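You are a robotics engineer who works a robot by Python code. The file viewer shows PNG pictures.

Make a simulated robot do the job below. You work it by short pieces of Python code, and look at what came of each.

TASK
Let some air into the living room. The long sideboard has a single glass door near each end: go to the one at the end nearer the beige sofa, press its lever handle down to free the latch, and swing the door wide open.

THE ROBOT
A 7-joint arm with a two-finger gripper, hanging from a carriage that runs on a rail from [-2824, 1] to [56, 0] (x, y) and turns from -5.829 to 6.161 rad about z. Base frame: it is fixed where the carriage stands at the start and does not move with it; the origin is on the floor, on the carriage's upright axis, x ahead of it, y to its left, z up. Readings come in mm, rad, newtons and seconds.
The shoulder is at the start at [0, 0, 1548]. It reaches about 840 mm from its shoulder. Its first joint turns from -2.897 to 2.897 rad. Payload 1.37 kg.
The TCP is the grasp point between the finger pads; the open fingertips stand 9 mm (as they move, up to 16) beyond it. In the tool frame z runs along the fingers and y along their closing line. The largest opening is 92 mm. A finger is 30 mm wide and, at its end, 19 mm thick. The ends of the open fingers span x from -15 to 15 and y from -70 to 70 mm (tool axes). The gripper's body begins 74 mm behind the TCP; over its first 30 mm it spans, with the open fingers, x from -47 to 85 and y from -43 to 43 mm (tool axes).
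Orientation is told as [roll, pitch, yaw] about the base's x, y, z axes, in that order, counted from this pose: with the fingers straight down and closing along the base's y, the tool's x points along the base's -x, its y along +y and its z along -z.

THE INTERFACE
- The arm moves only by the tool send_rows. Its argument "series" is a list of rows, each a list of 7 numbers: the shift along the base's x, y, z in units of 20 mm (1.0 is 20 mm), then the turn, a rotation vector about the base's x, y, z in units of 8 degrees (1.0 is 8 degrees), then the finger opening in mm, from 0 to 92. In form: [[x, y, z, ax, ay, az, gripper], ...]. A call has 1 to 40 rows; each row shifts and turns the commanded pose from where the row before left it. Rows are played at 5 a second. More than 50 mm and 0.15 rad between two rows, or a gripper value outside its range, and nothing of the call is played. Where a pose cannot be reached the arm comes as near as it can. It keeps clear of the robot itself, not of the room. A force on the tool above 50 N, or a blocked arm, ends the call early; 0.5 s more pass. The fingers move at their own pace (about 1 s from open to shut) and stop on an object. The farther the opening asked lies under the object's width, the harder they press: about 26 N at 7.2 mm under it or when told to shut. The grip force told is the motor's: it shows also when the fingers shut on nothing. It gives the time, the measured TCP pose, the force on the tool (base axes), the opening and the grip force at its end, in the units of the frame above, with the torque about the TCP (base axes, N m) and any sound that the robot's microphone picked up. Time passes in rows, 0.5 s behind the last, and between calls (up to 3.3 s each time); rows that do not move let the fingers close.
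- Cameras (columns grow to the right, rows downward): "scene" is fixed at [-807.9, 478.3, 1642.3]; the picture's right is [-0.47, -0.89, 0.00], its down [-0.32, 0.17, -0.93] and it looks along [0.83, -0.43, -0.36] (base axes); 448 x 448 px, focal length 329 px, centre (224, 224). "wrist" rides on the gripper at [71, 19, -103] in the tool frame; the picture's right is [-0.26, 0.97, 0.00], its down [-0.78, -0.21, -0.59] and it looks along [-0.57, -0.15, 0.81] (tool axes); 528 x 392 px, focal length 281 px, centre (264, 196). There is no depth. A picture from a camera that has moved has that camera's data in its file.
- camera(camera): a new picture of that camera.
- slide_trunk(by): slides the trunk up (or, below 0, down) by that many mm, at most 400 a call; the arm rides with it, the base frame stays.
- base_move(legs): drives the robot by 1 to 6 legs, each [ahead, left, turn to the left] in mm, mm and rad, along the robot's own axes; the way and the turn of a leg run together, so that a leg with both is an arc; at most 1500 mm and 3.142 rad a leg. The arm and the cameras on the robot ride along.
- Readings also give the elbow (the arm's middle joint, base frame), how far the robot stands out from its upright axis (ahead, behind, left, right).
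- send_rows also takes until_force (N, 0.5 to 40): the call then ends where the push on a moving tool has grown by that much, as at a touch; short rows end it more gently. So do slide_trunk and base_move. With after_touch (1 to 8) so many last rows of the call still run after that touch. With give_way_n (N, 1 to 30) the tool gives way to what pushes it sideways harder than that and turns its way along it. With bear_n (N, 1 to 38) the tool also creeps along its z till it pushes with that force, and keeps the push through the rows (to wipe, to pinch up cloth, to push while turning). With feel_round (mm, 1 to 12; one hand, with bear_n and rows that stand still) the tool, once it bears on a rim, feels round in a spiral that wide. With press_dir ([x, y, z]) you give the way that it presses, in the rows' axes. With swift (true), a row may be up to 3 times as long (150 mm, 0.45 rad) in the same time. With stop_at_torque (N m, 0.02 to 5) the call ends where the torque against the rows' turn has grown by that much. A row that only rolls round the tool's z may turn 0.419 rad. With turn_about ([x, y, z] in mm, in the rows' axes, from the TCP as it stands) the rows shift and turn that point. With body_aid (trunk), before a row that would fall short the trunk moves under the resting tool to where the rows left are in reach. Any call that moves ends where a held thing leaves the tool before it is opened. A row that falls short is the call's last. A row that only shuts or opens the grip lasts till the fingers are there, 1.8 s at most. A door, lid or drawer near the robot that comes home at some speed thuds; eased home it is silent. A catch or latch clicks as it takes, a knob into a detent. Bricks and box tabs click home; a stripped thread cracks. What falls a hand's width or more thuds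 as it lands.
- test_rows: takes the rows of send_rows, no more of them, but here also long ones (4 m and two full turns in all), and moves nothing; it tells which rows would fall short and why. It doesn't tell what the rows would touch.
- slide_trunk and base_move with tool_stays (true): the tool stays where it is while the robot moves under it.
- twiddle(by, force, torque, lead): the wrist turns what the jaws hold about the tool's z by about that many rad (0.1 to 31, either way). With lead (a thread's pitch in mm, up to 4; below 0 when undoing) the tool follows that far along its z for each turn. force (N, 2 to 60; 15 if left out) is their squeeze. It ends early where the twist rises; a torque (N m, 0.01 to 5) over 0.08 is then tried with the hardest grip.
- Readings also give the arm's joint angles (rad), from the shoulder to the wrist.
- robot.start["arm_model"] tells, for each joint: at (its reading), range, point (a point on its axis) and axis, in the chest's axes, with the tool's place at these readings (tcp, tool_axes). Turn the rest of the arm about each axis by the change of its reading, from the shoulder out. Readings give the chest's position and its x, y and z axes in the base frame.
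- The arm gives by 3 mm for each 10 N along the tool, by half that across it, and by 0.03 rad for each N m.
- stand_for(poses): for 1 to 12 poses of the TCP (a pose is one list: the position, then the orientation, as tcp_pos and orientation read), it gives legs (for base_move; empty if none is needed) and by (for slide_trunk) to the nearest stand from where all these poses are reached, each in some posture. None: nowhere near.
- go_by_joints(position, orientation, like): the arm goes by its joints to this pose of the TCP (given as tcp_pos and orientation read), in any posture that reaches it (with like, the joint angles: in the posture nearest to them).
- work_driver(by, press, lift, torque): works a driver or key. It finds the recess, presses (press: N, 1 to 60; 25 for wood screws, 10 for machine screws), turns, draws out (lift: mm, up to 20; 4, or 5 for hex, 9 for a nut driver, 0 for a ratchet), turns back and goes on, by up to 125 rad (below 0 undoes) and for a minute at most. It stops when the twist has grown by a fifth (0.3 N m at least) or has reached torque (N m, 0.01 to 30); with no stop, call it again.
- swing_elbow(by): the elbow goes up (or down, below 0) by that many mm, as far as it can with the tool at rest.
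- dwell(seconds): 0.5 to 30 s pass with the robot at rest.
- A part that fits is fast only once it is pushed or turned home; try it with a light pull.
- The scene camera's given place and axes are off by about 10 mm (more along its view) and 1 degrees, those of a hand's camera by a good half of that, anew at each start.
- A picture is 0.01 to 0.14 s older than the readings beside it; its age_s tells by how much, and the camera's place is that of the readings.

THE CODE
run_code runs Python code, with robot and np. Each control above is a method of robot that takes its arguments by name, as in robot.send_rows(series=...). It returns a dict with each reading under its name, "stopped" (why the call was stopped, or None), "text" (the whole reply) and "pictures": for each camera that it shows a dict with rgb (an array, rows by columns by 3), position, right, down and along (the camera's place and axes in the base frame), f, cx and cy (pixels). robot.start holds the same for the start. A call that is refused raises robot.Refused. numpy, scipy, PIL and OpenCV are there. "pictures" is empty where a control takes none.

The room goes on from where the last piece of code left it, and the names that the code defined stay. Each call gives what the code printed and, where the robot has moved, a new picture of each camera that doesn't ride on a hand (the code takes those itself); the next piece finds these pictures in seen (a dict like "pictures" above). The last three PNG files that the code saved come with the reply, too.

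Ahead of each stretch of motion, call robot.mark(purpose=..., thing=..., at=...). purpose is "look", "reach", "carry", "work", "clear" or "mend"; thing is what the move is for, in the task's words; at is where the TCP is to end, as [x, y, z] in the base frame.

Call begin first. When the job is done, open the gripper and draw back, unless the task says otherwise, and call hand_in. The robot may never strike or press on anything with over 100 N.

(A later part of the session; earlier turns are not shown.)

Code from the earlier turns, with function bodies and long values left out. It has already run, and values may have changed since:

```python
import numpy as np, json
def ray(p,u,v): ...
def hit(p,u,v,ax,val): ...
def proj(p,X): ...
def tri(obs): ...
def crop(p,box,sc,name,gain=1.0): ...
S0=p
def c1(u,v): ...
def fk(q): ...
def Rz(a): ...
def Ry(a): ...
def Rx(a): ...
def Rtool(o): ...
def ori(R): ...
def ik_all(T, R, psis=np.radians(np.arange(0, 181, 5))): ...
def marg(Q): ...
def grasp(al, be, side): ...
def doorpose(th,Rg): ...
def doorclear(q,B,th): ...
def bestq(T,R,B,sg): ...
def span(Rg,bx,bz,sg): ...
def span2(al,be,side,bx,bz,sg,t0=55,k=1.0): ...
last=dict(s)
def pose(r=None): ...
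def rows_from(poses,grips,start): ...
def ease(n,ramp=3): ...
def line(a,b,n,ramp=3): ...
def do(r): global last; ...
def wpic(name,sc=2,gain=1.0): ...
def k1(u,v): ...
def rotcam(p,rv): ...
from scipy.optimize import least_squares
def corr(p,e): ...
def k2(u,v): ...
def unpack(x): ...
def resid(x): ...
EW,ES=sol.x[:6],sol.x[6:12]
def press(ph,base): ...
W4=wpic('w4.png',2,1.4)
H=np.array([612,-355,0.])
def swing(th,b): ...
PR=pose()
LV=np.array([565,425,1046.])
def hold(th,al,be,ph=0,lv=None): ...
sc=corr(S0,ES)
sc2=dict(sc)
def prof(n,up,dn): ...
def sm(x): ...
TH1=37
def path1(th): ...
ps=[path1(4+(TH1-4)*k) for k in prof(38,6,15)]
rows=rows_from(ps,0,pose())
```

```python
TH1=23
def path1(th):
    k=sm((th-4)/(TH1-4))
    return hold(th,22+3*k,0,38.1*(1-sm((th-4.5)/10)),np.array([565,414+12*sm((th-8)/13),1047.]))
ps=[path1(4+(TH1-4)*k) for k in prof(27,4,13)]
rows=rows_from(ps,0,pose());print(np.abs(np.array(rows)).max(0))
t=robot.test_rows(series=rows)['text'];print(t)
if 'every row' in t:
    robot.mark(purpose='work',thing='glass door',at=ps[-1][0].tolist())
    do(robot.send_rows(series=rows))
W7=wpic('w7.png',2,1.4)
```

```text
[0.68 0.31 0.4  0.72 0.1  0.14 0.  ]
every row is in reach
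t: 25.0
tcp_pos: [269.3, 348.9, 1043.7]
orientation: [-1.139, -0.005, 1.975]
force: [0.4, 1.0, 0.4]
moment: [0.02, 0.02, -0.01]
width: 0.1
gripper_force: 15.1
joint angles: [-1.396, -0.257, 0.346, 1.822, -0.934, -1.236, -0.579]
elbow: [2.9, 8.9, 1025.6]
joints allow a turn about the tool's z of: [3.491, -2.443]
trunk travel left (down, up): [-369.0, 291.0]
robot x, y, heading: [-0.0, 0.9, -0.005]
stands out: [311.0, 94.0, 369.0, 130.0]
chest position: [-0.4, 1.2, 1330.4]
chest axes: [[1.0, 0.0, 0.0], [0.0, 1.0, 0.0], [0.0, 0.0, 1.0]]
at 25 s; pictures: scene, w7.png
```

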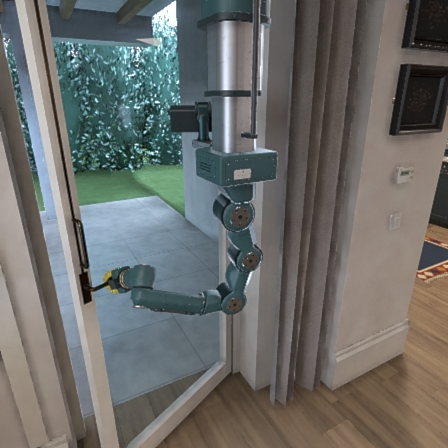

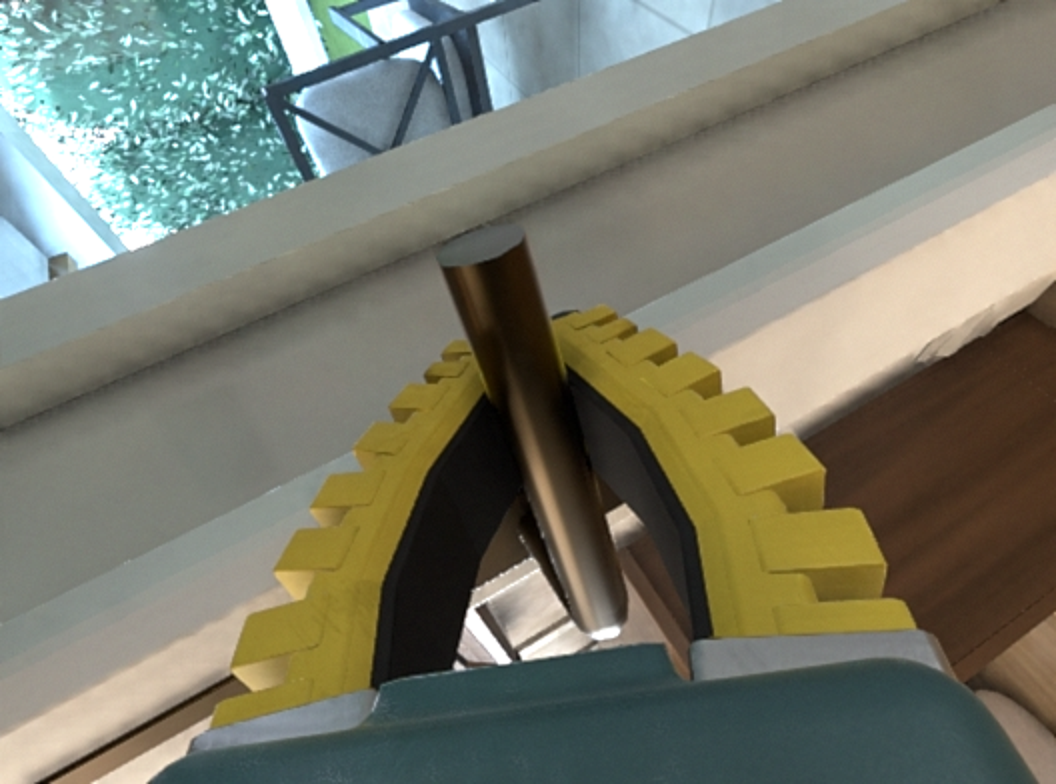

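```python
def fitdoor(w,tip,elb,th0):
    w=corr(w,EW)
    def f(x):
        o=[]
        for X,uv in (([565,385.7,1046],tip),([565,495.5,1046],elb)):
            if uv is None: continue
            Xw=H+Rz(np.radians(x[0]))@(np.array(X)+[0,x[1],x[2]]-H)
            o+=list(proj(w,Xw)-np.array(uv)/2)
        return o
    r=least_squares(f,[th0,0,0]);return r.x,r.fun
print(fitdoor(W4,(503,306),(606,624),0))
print(fitdoor(W7,(482,244),(600,617),23))
for bx in (-360,-400,-430,-460):
    print(bx,bestq(*pose(),np.array([bx,0,1330]),-1))
    for th in (45,48,51):
        a=np.radians(th);print('   ',th,(612-bx-311)*np.cos(a)-(355+90)*np.sin(a),bestq(*hold(th,30,5),np.array([bx,0,1330]),-1))
for th in (42,45,48):print(th,bestq(*hold(th,30,5),np.array([-640,0,1330]),-1))
```

```text
(array([ 0.07, -0.62, -0.04]), array([ 0.15, -0.05, -0.23,  0.08]))
(array([23.43, -2.46, -0.08]), array([-0.78,  0.28,  1.27, -0.48]))
-360 [-0.65  0.57  0.27  0.81 -0.42 -0.57 -1.1 ]
    45 152.7350647362943 [-0.42 -0.6   0.71  1.98  0.26 -1.07 -1.88]
    48 111.59588346576481 [-0.28 -0.73  0.76  2.07  0.44 -1.13 -2.06]
    51 70.15082563559054 [-0.08 -0.83  0.8   2.13  0.64 -1.24 -2.26]
-400 [-0.6   0.78  0.26  0.45 -0.48 -0.39 -1.03]
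    45 181.0193359837562 [-0.36 -0.5   0.78  1.81  0.32 -1.09 -1.94]
    48 138.36110772011915 [-0.23 -0.65  0.87  1.87  0.48 -1.15 -2.1 ]
    51 95.32364127758404 [-0.07 -0.55  0.61  2.12  0.63 -1.32 -2.21]
-430 None
    45 202.2325394193527 [-0.33 -0.39  0.78  1.71  0.35 -1.1  -1.97]
    48 158.43502591088492 [-0.21 -0.55  0.89  1.75  0.5  -1.16 -2.12]
    51 114.20325300907916 [-0.06 -0.46  0.65  2.    0.64 -1.32 -2.22]
-460 None
    45 223.44574285494906 [-0.3  -0.26  0.73  1.62  0.38 -1.11 -2.  ]
    48 178.50894410165068 [-0.19 -0.43  0.88  1.64  0.52 -1.17 -2.14]
    51 133.08286474057428 [-0.05 -0.35  0.63  1.9   0.64 -1.33 -2.22]
42 [-0.25  0.69  0.37  0.69  0.47 -0.79 -2.17]
45 [-0.19  0.49  0.53  0.81  0.55 -0.92 -2.24]
48 [-0.11  0.39  0.53  1.    0.62 -1.06 -2.3 ]
at 25 s; pictures: none, as the robot has not moved
```

```python
def path2(th):
    k=sm((th-23)/22);return hold(th,25+5*k,6*k,0,np.array([565,426,1046.5]))
ps=[path2(23+22*k) for k in prof(27,5,12)]
robot.mark(purpose='work',thing='glass door',at=ps[-1][0].tolist())
p_before=pose()[0]
do(robot.base_move(legs=[[-370,0,0]],tool_stays=True))
W8=wpic('w8.png',1,1.4)
rows=rows_from(ps,0,pose())
t=robot.test_rows(series=rows)['text'];print(t)
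if last['stopped'] is None and last['robot x, y, heading'][0]<-350 and np.linalg.norm(pose()[0]-p_before)<8 and last['width']<3 and 'every row' in t:
    do(robot.send_rows(series=rows))
W9=wpic('w9.png',2,1.4)
```

```text
t: 32.7
tcp_pos: [271.4, 348.4, 1043.3]
orientation: [-1.139, -0.005, 1.975]
force: [-0.1, 0.5, 0.1]
moment: [0.02, 0.0, -0.01]
width: 0.1
gripper_force: 14.3
joint angles: [-0.641, 0.656, 0.161, 0.833, -0.41, -0.559, -1.114]
elbow: [-181.1, 137.5, 1124.6]
trunk travel left (down, up): [-369.0, 291.0]
robot x, y, heading: [-365.1, -3.9, -0.001]
stands out: [662.0, 94.0, 369.0, 130.0]
chest position: [-368.6, 0.6, 1329.3]
chest axes: [[1.0, -0.0008, -0.0002], [0.0008, 1.0, 0.0], [0.0002, 0.0, 1.0]]
every row is in reach
t: 38.4
tcp_pos: [32.8, 170.6, 1041.3]
orientation: [-1.044, 0.053, 2.265]
force: [1.4, -0.3, -0.1]
moment: [-0.01, 0.03, 0.03]
width: 0.1
gripper_force: 19.8
joint angles: [-0.433, -0.501, 0.592, 2.035, 0.227, -1.101, -1.855]
elbow: [-391.0, -10.2, 1041.5]
joints allow a turn about the tool's z of: [4.887, -1.047]
trunk travel left (down, up): [-369.0, 291.0]
robot x, y, heading: [-365.0, -3.9, -0.001]
stands out: [425.0, 148.0, 193.0, 130.0]
chest position: [-368.2, 0.6, 1329.3]
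chest axes: [[1.0, -0.0008, 0.0002], [0.0008, 1.0, 0.0], [-0.0002, 0.0, 1.0]]
at 38 s; pictures: scene, w8.png, w9.png
```

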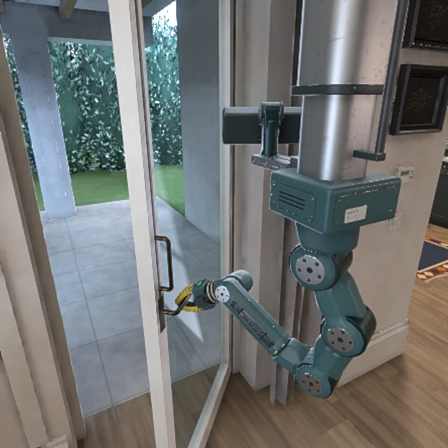

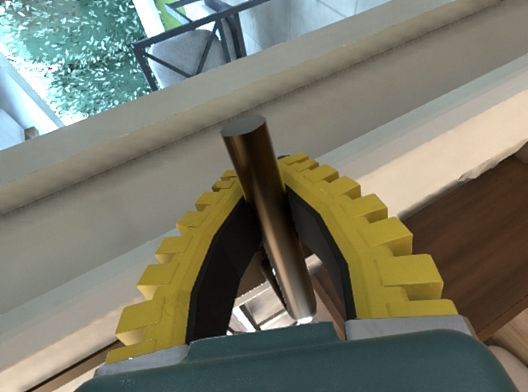

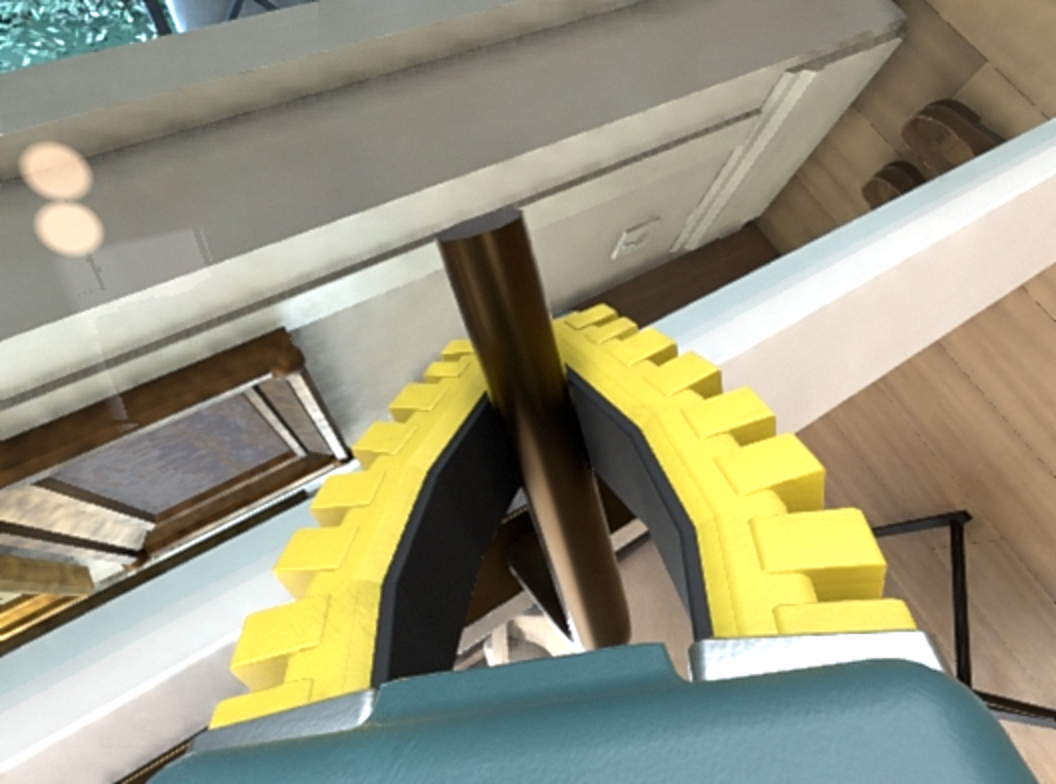

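```python
print(fitdoor(W9,(479,224),(604,632),45))
S9=corr(seen['scene'],ES)
sc3=dict(S9);sc3['position']=S9['position']+[368,0,217]
print('panel',tri([(sc,166,31),(sc2,170,106),(sc3,222,107)]),tri([(sc,167,60),(sc2,172,131),(sc3,223,143)]))
def todoor(p,th):
    q=dict(p);R=Rz(-np.radians(th));q['position']=R@(p['position']-H)
    for k in ('right','down','along'):q[k]=R@p[k]
    return q
D=todoor(S9,45.3)
print('edge',hit(D,156,280,0,0),hit(D,133,20,0,0),hit(D,143,280,1,885),hit(D,111,20,1,885))
for bx in (-600,-620,-640):
  for bz in (1280,1330,1380):
    for al in (25,30,35,40):
      B=np.array([bx,0,bz]);o=[]
      for th in (55,65,70,75,80,83,85,87):
        be=6+29*sm((th-45)/42*0.8+0.2*((th-45)/42)**2)
        q=bestq(*hold(th,al,be),B,-1)
        o.append('   --   ' if q is None else '%.2f/%3d'%(marg(q),doorclear(q,B,np.radians(th))))
      print(bx,bz,al,' '.join(o))
```

```text
(array([45.28, -3.37,  0.28]), array([ 0.53, -0.18, -0.8 ,  0.29]))
panel (array([ 295.28,   81.05, 1843.83]), [array([ 0.1, -0.3]), array([ 0.1, -0.7]), array([-0.4,  1.3])]) (array([ 285.38,   84.04, 1762.58]), [array([ 0.8, -0.3]), array([-0.4, -0.1]), array([-0.5,  0.5])])
edge [   0.    867.99 1169.2 ] [   0.    874.43 1804.18] [  31.09  885.   1173.5 ] [  46.59  885.   1804.74]
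-600 1280 25 0.65/213 0.40/198 0.30/180 0.22/159 0.08/137 0.05/121 0.12/112 0.17/101
-600 1280 30 0.62/201 0.38/186 0.27/171 0.18/152 0.11/130 0.07/114 0.10/107 0.17/ 97
-600 1280 35 0.58/189 0.37/173 0.25/160 0.17/141 0.04/122 0.11/107 0.15/ 99 0.17/ 92
-600 1280 40 0.53/176 0.36/160 0.24/148 0.16/131 0.04/112 0.10/100 0.13/ 92 0.21/ 84
-600 1330 25 0.58/212 0.32/198 0.22/180 0.14/159 0.06/133 0.13/120 0.20/110    --   
-600 1330 30 0.60/200 0.38/186 0.27/171 0.10/150 0.11/126 0.15/114 0.18/106 0.25/ 95
-600 1330 35 0.62/188 0.37/173 0.24/160 0.05/140 0.09/118 0.17/106 0.23/ 99 0.26/ 91
-600 1330 40 0.60/174 0.36/160 0.21/147 0.08/130 0.11/111 0.17/ 99 0.21/ 91 0.26/ 83
-600 1380 25 0.44/211 0.25/198 0.06/179 0.07/156 0.14/133 0.25/119    --       --   
-600 1380 30 0.54/200 0.24/186 0.12/170 0.10/148 0.19/126 0.23/114 0.30/104    --   
-600 1380 35 0.56/187 0.31/173 0.10/159 0.10/140 0.16/118 0.26/106 0.31/ 99    --   
-600 1380 40 0.59/173 0.30/159 0.15/147 0.06/129 0.19/110 0.25/ 98 0.28/ 91 0.31/ 84
-620 1280 25 0.65/213 0.41/198 0.31/182 0.23/162 0.09/140 0.09/125 0.11/116    --   
-620 1280 30 0.63/201 0.39/186 0.29/172 0.19/153 0.03/133 0.06/118 0.13/110 0.21/100
-620 1280 35 0.58/189 0.38/173 0.27/161 0.20/143 0.05/125 0.11/110 0.14/102 0.23/ 95
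-620 1280 40 0.53/176 0.37/160 0.26/148 0.17/133    --    0.08/103 0.16/ 95 0.23/ 87
-620 1330 25 0.58/212 0.33/198 0.23/182 0.07/161 0.05/137 0.17/125 0.19/115    --   
-620 1330 30 0.60/200 0.39/186 0.20/172 0.11/152 0.09/129 0.14/117 0.23/110    --   
-620 1330 35 0.62/188 0.38/173 0.25/161 0.07/142 0.11/122 0.19/110 0.22/102 0.28/ 95
-620 1330 40 0.60/174 0.37/160 0.23/148 0.10/132 0.10/114 0.16/103 0.23/ 94 0.28/ 87
-620 1380 25 0.44/211 0.18/199 0.07/181 0.06/160 0.14/137 0.25/123    --       --   
-620 1380 30 0.47/199 0.25/186 0.13/172 0.08/152 0.17/129 0.22/117    --       --   
-620 1380 35 0.57/187 0.25/173 0.11/160 0.10/143 0.18/122 0.26/110 0.30/102    --   
-620 1380 40 0.59/173 0.31/159 0.09/148 0.05/131 0.17/114 0.23/102 0.34/ 94    --   
-640 1280 25 0.65/213 0.42/198 0.32/184 0.24/164    --    0.08/128 0.14/119    --   
-640 1280 30 0.63/201 0.40/186 0.31/173 0.20/155 0.04/136 0.06/121 0.15/113    --   
-640 1280 35 0.62/188 0.39/174 0.29/162 0.15/145 0.05/126 0.10/114 0.13/106 0.24/ 98
-640 1280 40 0.60/175 0.38/160 0.27/149 0.18/135    --    0.11/106 0.18/ 98 0.22/ 90
-640 1330 25 0.52/211 0.34/198 0.24/184 0.08/163 0.08/140 0.16/128    --       --   
-640 1330 30 0.61/200 0.33/186 0.22/173 0.04/154 0.08/133 0.14/121 0.23/113    --   
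-640 1330 35 0.62/188 0.39/174 0.19/161 0.08/144 0.12/125 0.17/113 0.21/105    --   
-640 1330 40 0.60/175 0.38/160 0.24/149 0.04/134 0.08/116 0.18/105 0.25/ 98    --   
-640 1380 25 0.44/211 0.19/199 0.08/183 0.05/163 0.18/140 0.30/127    --       --   
-640 1380 30 0.48/199 0.26/186 0.07/173 0.07/155 0.16/133 0.29/121    --       --   
-640 1380 35 0.51/186 0.26/173 0.12/161 0.09/145 0.20/125 0.25/113    --       --   
-640 1380 40 0.54/172 0.26/159 0.11/149 0.05/134 0.16/117 0.27/105 0.33/ 97    --
at 38 s; pictures: none, as the robot has not moved
```

```python
def hold2(th,al,be,ga,y=413):
    R=grasp(np.radians(al),np.radians(be),-1)@Rz(np.radians(ga))
    c=np.array([15,0,-8.5])
    return swing(np.radians(th),(np.array([565,y,1046.5])-R@c,R))
print(hold2(45,30,6,0,411)[0],pose()[0])
def path3(th,al=35,be=35,ga=15,TE=87):
    u=(th-45)/(TE-45)
    return hold2(th,30+(al-30)*u,6+(be-6)*u,ga*sm(u*1.25),411-4*u)
for bx in (-590,-610):
  for al,be,ga in [(35,35,15),(30,35,15),(32,38,20)]:
    print(bx,al,be,ga)
    for th in (70,75,80,83,85,87):
        B=np.array([bx,0,1330]);T,R=path3(th,al,be,ga);Q=ik_all(T-B,R,np.radians(np.arange(40,140,1.)));Q=Q[(Q[:,5]<0)&(marg(Q)>0)]
        if len(Q):
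            q=Q[np.argmax(marg(Q))];q2=Q[np.argmin(abs(Q[:,2]-0.15))]
            print('  ',th,q,'%.2f %d'%(marg(q),doorclear(q,B,np.radians(th))),q2)
        else: print('  ',th,None)
# gripper body corners against door, lever and pull bar at the end, in the door's frame
T,R=path3(87);T=Rz(-np.radians(87))@(T-H)+H;R=Rz(-np.radians(87))@R
for c in [(-47,43,-74),(-47,-43,-74),(-47,-43,-104),(-15,-50,-60),(15,0,16),(-15,0,16),(0,0,-223)]:print(c,T+R@np.array(c))
```

```text
[  33.34  169.47 1041.49] [  32.8  170.6 1041.3]
-590 35 35 15
   70 [ 0.59 -0.14  0.9   1.31  1.   -1.64 -2.62] 0.37 161 [ 0.59  0.2   0.19  1.82  1.02 -1.71 -2.51]
   75 [ 0.74  0.03  0.83  1.19  1.08 -1.75 -2.74] 0.26 140 [ 0.75  0.3   0.22  1.65  1.1  -1.81 -2.63]
   80 [ 0.87  0.34  0.48  1.2   1.13 -1.85 -2.84] 0.16 118 [ 0.87  0.48  0.15  1.44  1.15 -1.87 -2.79]
   83 [ 0.92  0.72 -0.09  1.38  1.16 -1.9  -2.9 ] 0.10 105 [ 0.92  0.62  0.13  1.25  1.15 -1.89 -2.92]
   85 [ 0.95  0.67  0.82  0.1   1.07 -1.74  2.97] 0.04 95 [ 0.95  0.64  0.8   0.18  1.08 -1.75  3.  ]
   87 [ 0.97  0.92  0.47  0.14  1.07 -1.74  2.89] 0.10 87 [ 0.98  0.83  0.41  0.41  1.09 -1.8   3.  ]
-590 30 35 15
   70 [ 0.61 -0.13  0.88  1.31  1.06 -1.63 -2.62] 0.38 167 [ 0.61  0.22  0.14  1.83  1.07 -1.7  -2.5 ]
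   75 [ 0.76  0.02  0.85  1.14  1.14 -1.74 -2.74] 0.26 147 [ 0.77  0.35  0.11  1.69  1.16 -1.8  -2.61]
   80 [ 0.88  0.33  0.53  1.1   1.19 -1.84 -2.84] 0.16 124 [ 0.89  0.51  0.12  1.41  1.21 -1.87 -2.77]
   83 [ 0.94  0.69  0.01  1.26  1.22 -1.89 -2.89] 0.11 112 [ 0.94  0.62  0.17  1.15  1.21 -1.89 -2.91]
   85 [ 0.96  0.76  0.7   0.07  1.13 -1.76  2.97] 0.03 100 [ 0.96  0.73  0.7   0.15  1.13 -1.77  3.  ]
   87 [ 0.99  1.1   0.21  0.16  1.12 -1.76  2.88] 0.12 91 [ 0.99  1.16  0.15  0.12  1.11 -1.74  2.85]
-590 32 38 20
   70 [ 0.59 -0.2   0.99  1.25  1.02 -1.59 -2.57] 0.42 163 [ 0.6   0.23  0.1   1.89  1.03 -1.68 -2.42]
   75 [ 0.75 -0.06  0.98  1.07  1.1  -1.69 -2.68] 0.32 143 [ 0.76  0.31  0.14  1.71  1.13 -1.77 -2.52]
   80 [ 0.88  0.24  0.67  1.06  1.16 -1.79 -2.77] 0.21 122 [ 0.88  0.49  0.08  1.51  1.19 -1.84 -2.67]
   83 [ 0.94  0.51  0.32  1.12  1.19 -1.84 -2.83] 0.17 110 [ 0.94  0.55  0.22  1.2   1.19 -1.85 -2.81]
   85 [ 0.97  0.76 -0.03  1.19  1.2  -1.86 -2.89] 0.11 103 [ 0.97  0.69  0.13  1.08  1.19 -1.85 -2.91]
   87 [ 0.99  1.58 -0.39  0.08  1.1  -1.61  2.77] 0.05 91 [ 0.99  0.93  0.51  0.05  1.12 -1.71  2.96]
-610 35 35 15
   70 [ 0.56 -0.04  0.81  1.31  0.99 -1.62 -2.61] 0.39 162 [ 0.56  0.28  0.13  1.79  1.   -1.68 -2.51]
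   75 [ 0.71  0.12  0.72  1.2   1.07 -1.72 -2.72] 0.28 142 [ 0.71  0.38  0.14  1.63  1.08 -1.78 -2.63]
   80 [ 0.83  0.46  0.3   1.26  1.12 -1.82 -2.82] 0.18 121 [ 0.83  0.52  0.18  1.35  1.13 -1.83 -2.81]
   83 [ 0.89  0.8  -0.16  1.33  1.14 -1.86 -2.92] 0.08 108 [ 0.89  0.68  0.1   1.18  1.13 -1.85 -2.94]
   85 [ 0.92  0.79  0.69  0.08  1.07 -1.69  2.95] 0.04 99 [ 0.92  0.74  0.67  0.19  1.08 -1.72  3.  ]
   87 [ 0.95  1.09  0.22  0.18  1.07 -1.7   2.87] 0.13 91 [ 0.95  1.19  0.14  0.12  1.06 -1.68  2.83]
-610 30 35 15
   70 [ 0.58 -0.    0.72  1.36  1.05 -1.62 -2.6 ] 0.39 169 [ 0.58  0.31  0.07  1.8   1.05 -1.67 -2.51]
   75 [ 0.73  0.15  0.68  1.2   1.13 -1.72 -2.71] 0.29 149 [ 0.73  0.35  0.2   1.56  1.14 -1.76 -2.63]
   80 [ 0.85  0.49  0.28  1.23  1.19 -1.82 -2.81] 0.19 128 [ 0.85  0.54  0.15  1.32  1.19 -1.83 -2.8 ]
   83 [ 0.91  0.77 -0.06  1.21  1.2  -1.85 -2.92] 0.08 115 [ 0.91  0.69  0.12  1.09  1.19 -1.85 -2.93]
   85 [ 0.93  0.89  0.53  0.07  1.12 -1.71  2.95] 0.04 104 [ 0.93  0.91  0.53  0.04  1.12 -1.71  2.93]
   87 None
-610 32 38 20
   70 [ 0.57 -0.1   0.91  1.24  1.01 -1.56 -2.56] 0.44 164 [ 0.57  0.21  0.22  1.74  1.02 -1.64 -2.44]
   75 [ 0.72  0.03  0.89  1.07  1.09 -1.66 -2.67] 0.34 145 [ 0.72  0.31  0.23  1.59  1.11 -1.73 -2.54]
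   80 [ 0.85  0.34  0.54  1.09  1.15 -1.77 -2.76] 0.24 126 [ 0.85  0.51  0.13  1.4   1.17 -1.79 -2.69]
   83 [ 0.91  0.66  0.07  1.22  1.18 -1.81 -2.82] 0.18 114 [ 0.91  0.6   0.21  1.13  1.18 -1.81 -2.84]
   85 [ 0.94  0.78  0.05  1.04  1.18 -1.81 -2.93] 0.07 106 [ 0.94  0.73  0.17  0.95  1.17 -1.81 -2.94]
   87 [ 0.96  1.1   0.26  0.09  1.12 -1.67  2.94] 0.06 98 [ 0.96  1.2   0.15  0.05  1.12 -1.64  2.9 ]
(-47, 43, -74) [ 539.8   502.74 1033.03]
(-47, -43, -74) [ 576.99  484.51 1108.4 ]
(-47, -43, -104) [ 556.85  501.72 1122.5 ]
(-15, -50, -60) [ 570.13  449.68 1111.34]
(15, 0, 16) [ 581.44  392.95 1034.99]
(-15, 0, 16) [ 599.51  416.68 1031.82]
(0, 0, -223) [ 430.1  541.9 1145.7]
at 38 s; pictures: none, as the robot has not moved
```

```python
def p3(th,TE=85): return path3(th,32,36,19,TE)
robot.mark(purpose='work',thing='glass door',at=p3(85)[0].tolist())
do(robot.base_move(legs=[[-235,0,0]],tool_stays=True))
def wayout(e):
    T,R=e;z=R[:,2]
    a=(T-z*50,Rz(np.radians(-5))@R)
    b=(T-z*50+[-170,-10,25],Rz(np.radians(-45))@R)
    return a,b
for TE in (83,84,85,86,87):
    ps=[p3(t,TE) for t in np.linspace(47,TE,28)];a,b=wayout(ps[-1])
    ps+=line(ps[-1],a,4,0)+line(a,b,8,0)
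    print(TE,robot.test_rows(series=rows_from(ps,0,pose()))['text'])
W10=wpic('w10.png',1,1.2)
```

```text
t: 43.6
tcp_pos: [31.2, 169.3, 1043.0]
orientation: [-1.044, 0.053, 2.265]
force: [-0.1, 1.1, 0.1]
moment: [0.0, 0.0, -0.07]
width: 0.1
gripper_force: 14.4
joint angles: [-0.215, 0.365, 0.421, 1.18, 0.459, -1.016, -2.126]
elbow: [-415.3, 39.2, 1100.8]
trunk travel left (down, up): [-369.0, 291.0]
robot x, y, heading: [-605.3, 0.6, -0.003]
stands out: [659.0, 94.0, 193.0, 130.0]
chest position: [-603.4, 1.1, 1330.1]
chest axes: [[1.0, -0.0007, -0.0004], [0.0007, 1.0, 0.0], [0.0004, 0.0, 1.0]]
83 every row is in reach
84 every row is in reach
85 every row is in reach
86 every row is in reach
87 would fall short: row 28 (row 28: joint 7 at its end (1 is at the shoulder); short by 14.0 mm and 0.017 rad; another posture of the arm reaches the last pose; with body_aid the robot looks for a place from which the rows are in reach)
at 44 s; pictures: scene, w10.png
```

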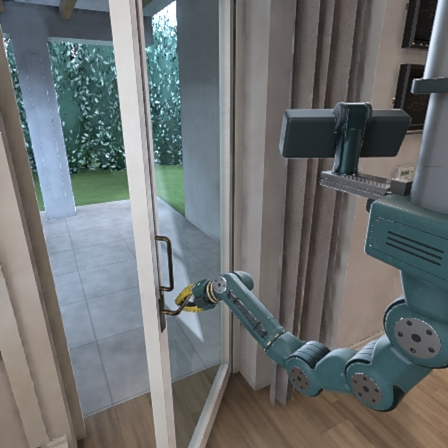

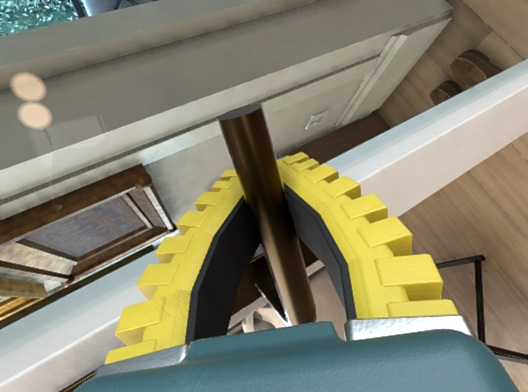

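```python
S10=corr(seen['scene'],ES);print(hit(S10,412,116,0,-603+262),hit(S10,281,116,0,-603+305))
ps=[p3(45+40*k) for k in prof(40,5,14)]
rows=rows_from(ps,0,pose());print(np.abs(np.array(rows)).max(0))
t=robot.test_rows(series=rows)['text'];print(t)
if 'every row' in t:
    robot.mark(purpose='work',thing='glass door',at=ps[-1][0].tolist())
    do(robot.send_rows(series=rows))
print(ps[-1][0],ori(ps[-1][1]))
W11=wpic('w11.png',2,1.2)
```

```text
[-341.   -245.41 1613.66] [-298.     75.25 1618.53]
[0.53 0.86 0.08 0.06 0.05 0.05 0.  ]
every row is in reach
t: 51.9
tcp_pos: [-155.3, -317.4, 1041.8]
orientation: [-1.128, 0.015, 2.356]
force: [0.1, 1.0, 0.3]
moment: [0.03, -0.01, 0.0]
width: 0.1
gripper_force: 15.1
joint angles: [0.944, 0.7, 0.243, 0.897, 1.171, -1.82, -2.974]
elbow: [-459.6, -199.8, 1146.2]
joints allow a turn about the tool's z of: [6.283, 0.0]
trunk travel left (down, up): [-369.0, 291.0]
robot x, y, heading: [-605.3, 0.6, -0.003]
stands out: [472.0, 94.0, 99.0, 518.0]
chest position: [-603.0, 1.2, 1330.1]
chest axes: [[1.0, -0.0007, 0.0001], [0.0007, 1.0, 0.0002], [-0.0001, -0.0002, 1.0]]
[-156.3  -319.41 1042.58] [-1.13  0.02  2.35]
at 52 s; pictures: scene, w11.png
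```

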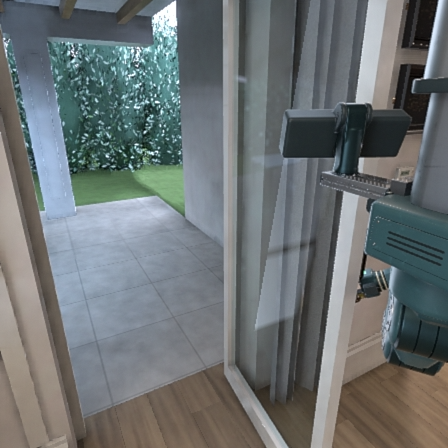

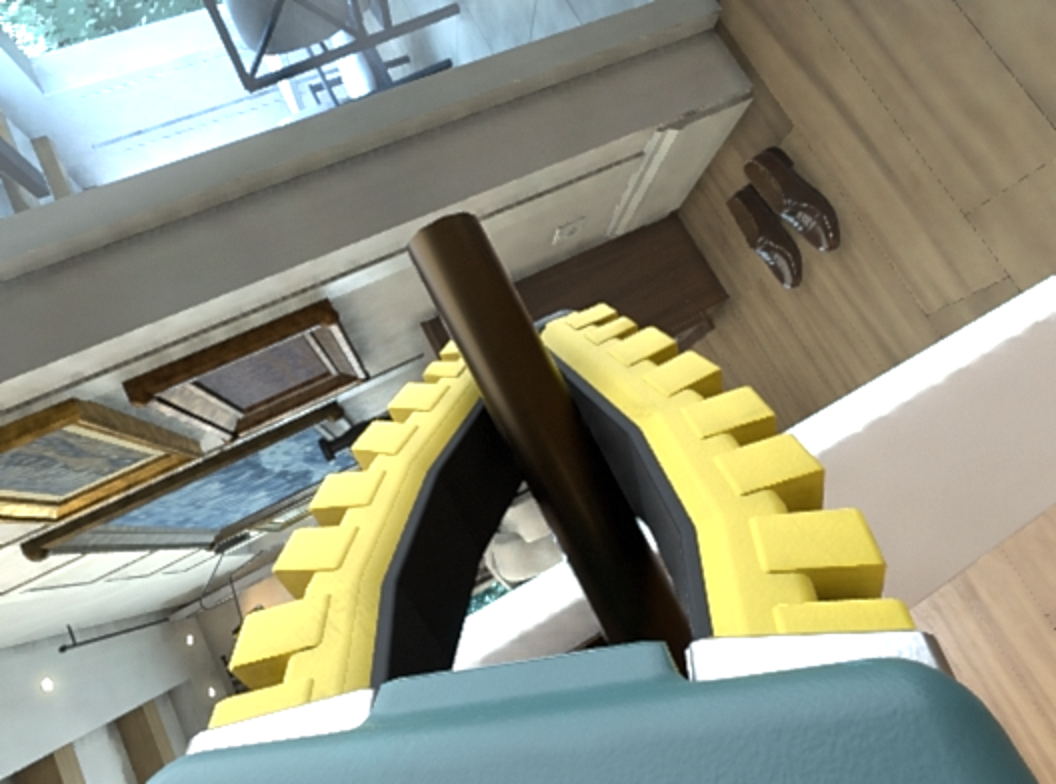

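```python
print(fitdoor(W11,(442,232),None,85)[0])
T,R=pose();z=R[:,2]
c0,c1_,c2,c3=T,T-z*85,T-z*140,np.array([-375,-405,1110.])
ps=[]
for k in prof(16,3,4):
    pt=(1-k)**3*c0+3*k*(1-k)**2*c1_+3*k*k*(1-k)*c2+k**3*c3
    ps.append((pt,Rz(np.radians(-42*(0.25*k+0.75*k*k)))@R))
for pt,Rr in ps[::2]:
    Td=Rz(-np.radians(85))@(pt-H)+H;Rd=Rz(-np.radians(85))@Rr
    print([np.round(Td+Rd@np.array(c)) for c in [(-15,-25,15),(-15,25,15),(15,-25,15),(15,25,15)]])
rows=[[0,0,0,0,0,0,50]]+rows_from(ps,50,pose())
t=robot.test_rows(series=rows)['text'];print(t)
```

```text
[86.29 -2.09  2.75]
[array([ 607.,  412., 1060.]), array([ 591.,  425., 1015.]), array([ 588.,  389., 1060.]), array([ 571.,  402., 1015.])]
[array([ 591.,  425., 1070.]), array([ 574.,  439., 1025.]), array([ 571.,  403., 1071.]), array([ 554.,  417., 1026.])]
[array([ 566.,  446., 1085.]), array([ 551.,  461., 1040.]), array([ 545.,  425., 1086.]), array([ 529.,  440., 1041.])]
[array([ 545.,  469., 1098.]), array([ 531.,  485., 1053.]), array([ 522.,  450., 1099.]), array([ 508.,  466., 1053.])]
[array([ 527.,  496., 1109.]), array([ 515.,  513., 1064.]), array([ 502.,  480., 1109.]), array([ 490.,  497., 1064.])]
[array([ 512.,  530., 1117.]), array([ 503.,  549., 1072.]), array([ 484.,  518., 1118.]), array([ 475.,  537., 1073.])]
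[array([ 501.,  570., 1123.]), array([ 495.,  590., 1078.]), array([ 472.,  562., 1124.]), array([ 466.,  583., 1078.])]
[array([ 496.,  596., 1126.]), array([ 492.,  617., 1080.]), array([ 466.,  591., 1126.]), array([ 462.,  612., 1081.])]
every row is in reach
at 52 s; pictures: scene
```

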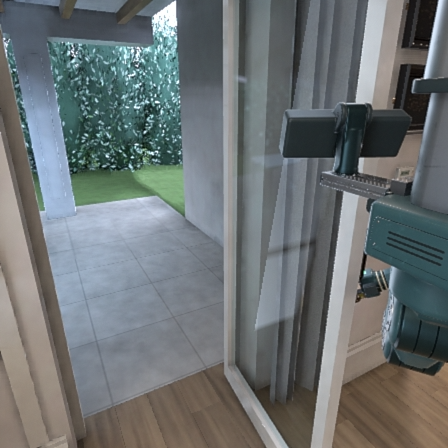

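```python
yv=R[:,1]
c0,c1_,c2,c3=T,T-z*85+yv*14,T-z*145+yv*12,np.array([-375,-412,1095.])
ps=[]
for k in prof(16,3,4):
    pt=(1-k)**3*c0+3*k*(1-k)**2*c1_+3*k*k*(1-k)*c2+k**3*c3
    ps.append((pt,Rz(np.radians(-42*(0.25*k+0.75*k*k)))@R))
rows=[[0,0,0,0,0,0,60]]+rows_from(ps,60,pose())
t=robot.test_rows(series=rows)['text'];print(t)
if 'every row' in t:
    robot.mark(purpose='clear',thing='lever handle of the glass door',at=c3.tolist())
    do(robot.send_rows(series=rows))
W12=wpic('w12.png',2,1.1)
```

```text
every row is in reach
t: 56.4
tcp_pos: [-375.8, -412.6, 1095.4]
orientation: [-1.131, 0.016, 1.622]
force: [-0.3, -0.6, 0.1]
moment: [0.0, -0.02, 0.02]
width: 60.6
gripper_force: 1.8
joint angles: [1.454, 0.077, 0.618, 1.557, 1.178, -1.789, -2.505]
elbow: [-585.0, -135.1, 1076.1]
joints allow a turn about the tool's z of: [5.76, -0.524]
trunk travel left (down, up): [-369.0, 291.0]
robot x, y, heading: [-605.3, 0.6, -0.003]
stands out: [311.0, 94.0, 99.0, 517.0]
chest position: [-603.0, 1.1, 1330.1]
chest axes: [[1.0, -0.0007, 0.0], [0.0007, 1.0, 0.0], [0.0, 0.0, 1.0]]
at 56 s; pictures: scene, w12.png
```

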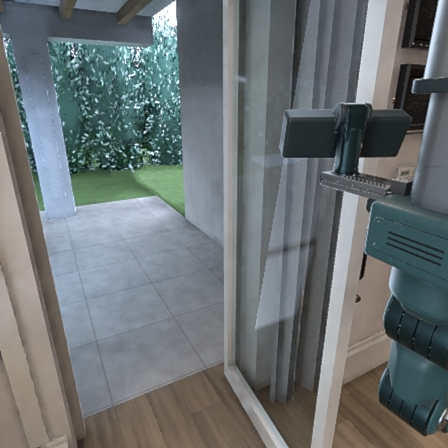

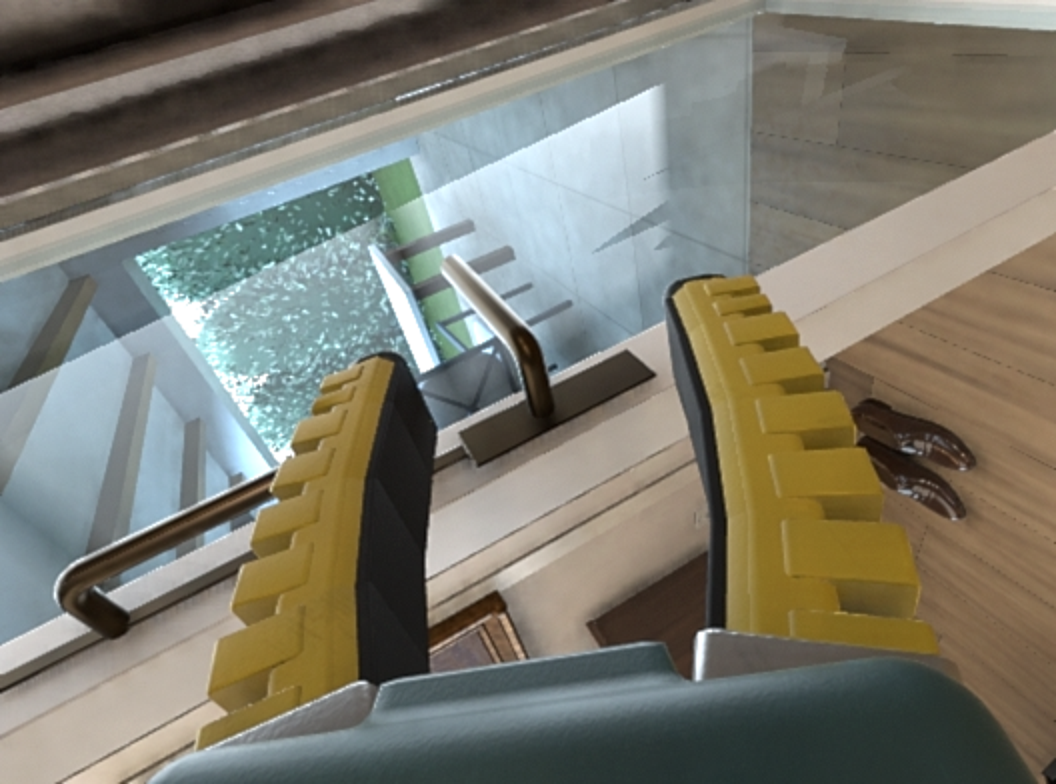

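```python
print(fitdoor(W12,(450,267),(524,342),85))
print(robot.dwell(seconds=2)['t'])
W13=robot.camera(camera='wrist')['pictures']['wrist']
import cv2
g=lambda p:cv2.cvtColor(p['rgb'],cv2.COLOR_RGB2GRAY).astype(np.float32)
a,b=g(W12),g(W13)
m=cv2.matchTemplate(b[260:340,15:95],a[275:325,25:75],cv2.TM_CCOEFF_NORMED)
print('shift of the pull bar, px',np.array(cv2.minMaxLoc(m)[3])-[10,15],m.max())
```

```text
(array([85.21, -8.53,  2.14]), array([ 0.69, -1.03, -0.56,  0.76]))
58.4
shift of the pull bar, px [0 0] 0.99464333
at 58 s; pictures: scene
```

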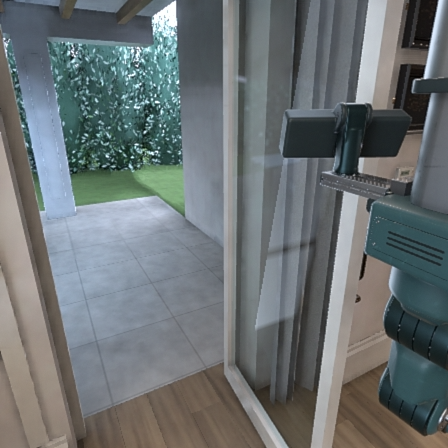

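Request:
hand_in()

```text
Handed in.
```

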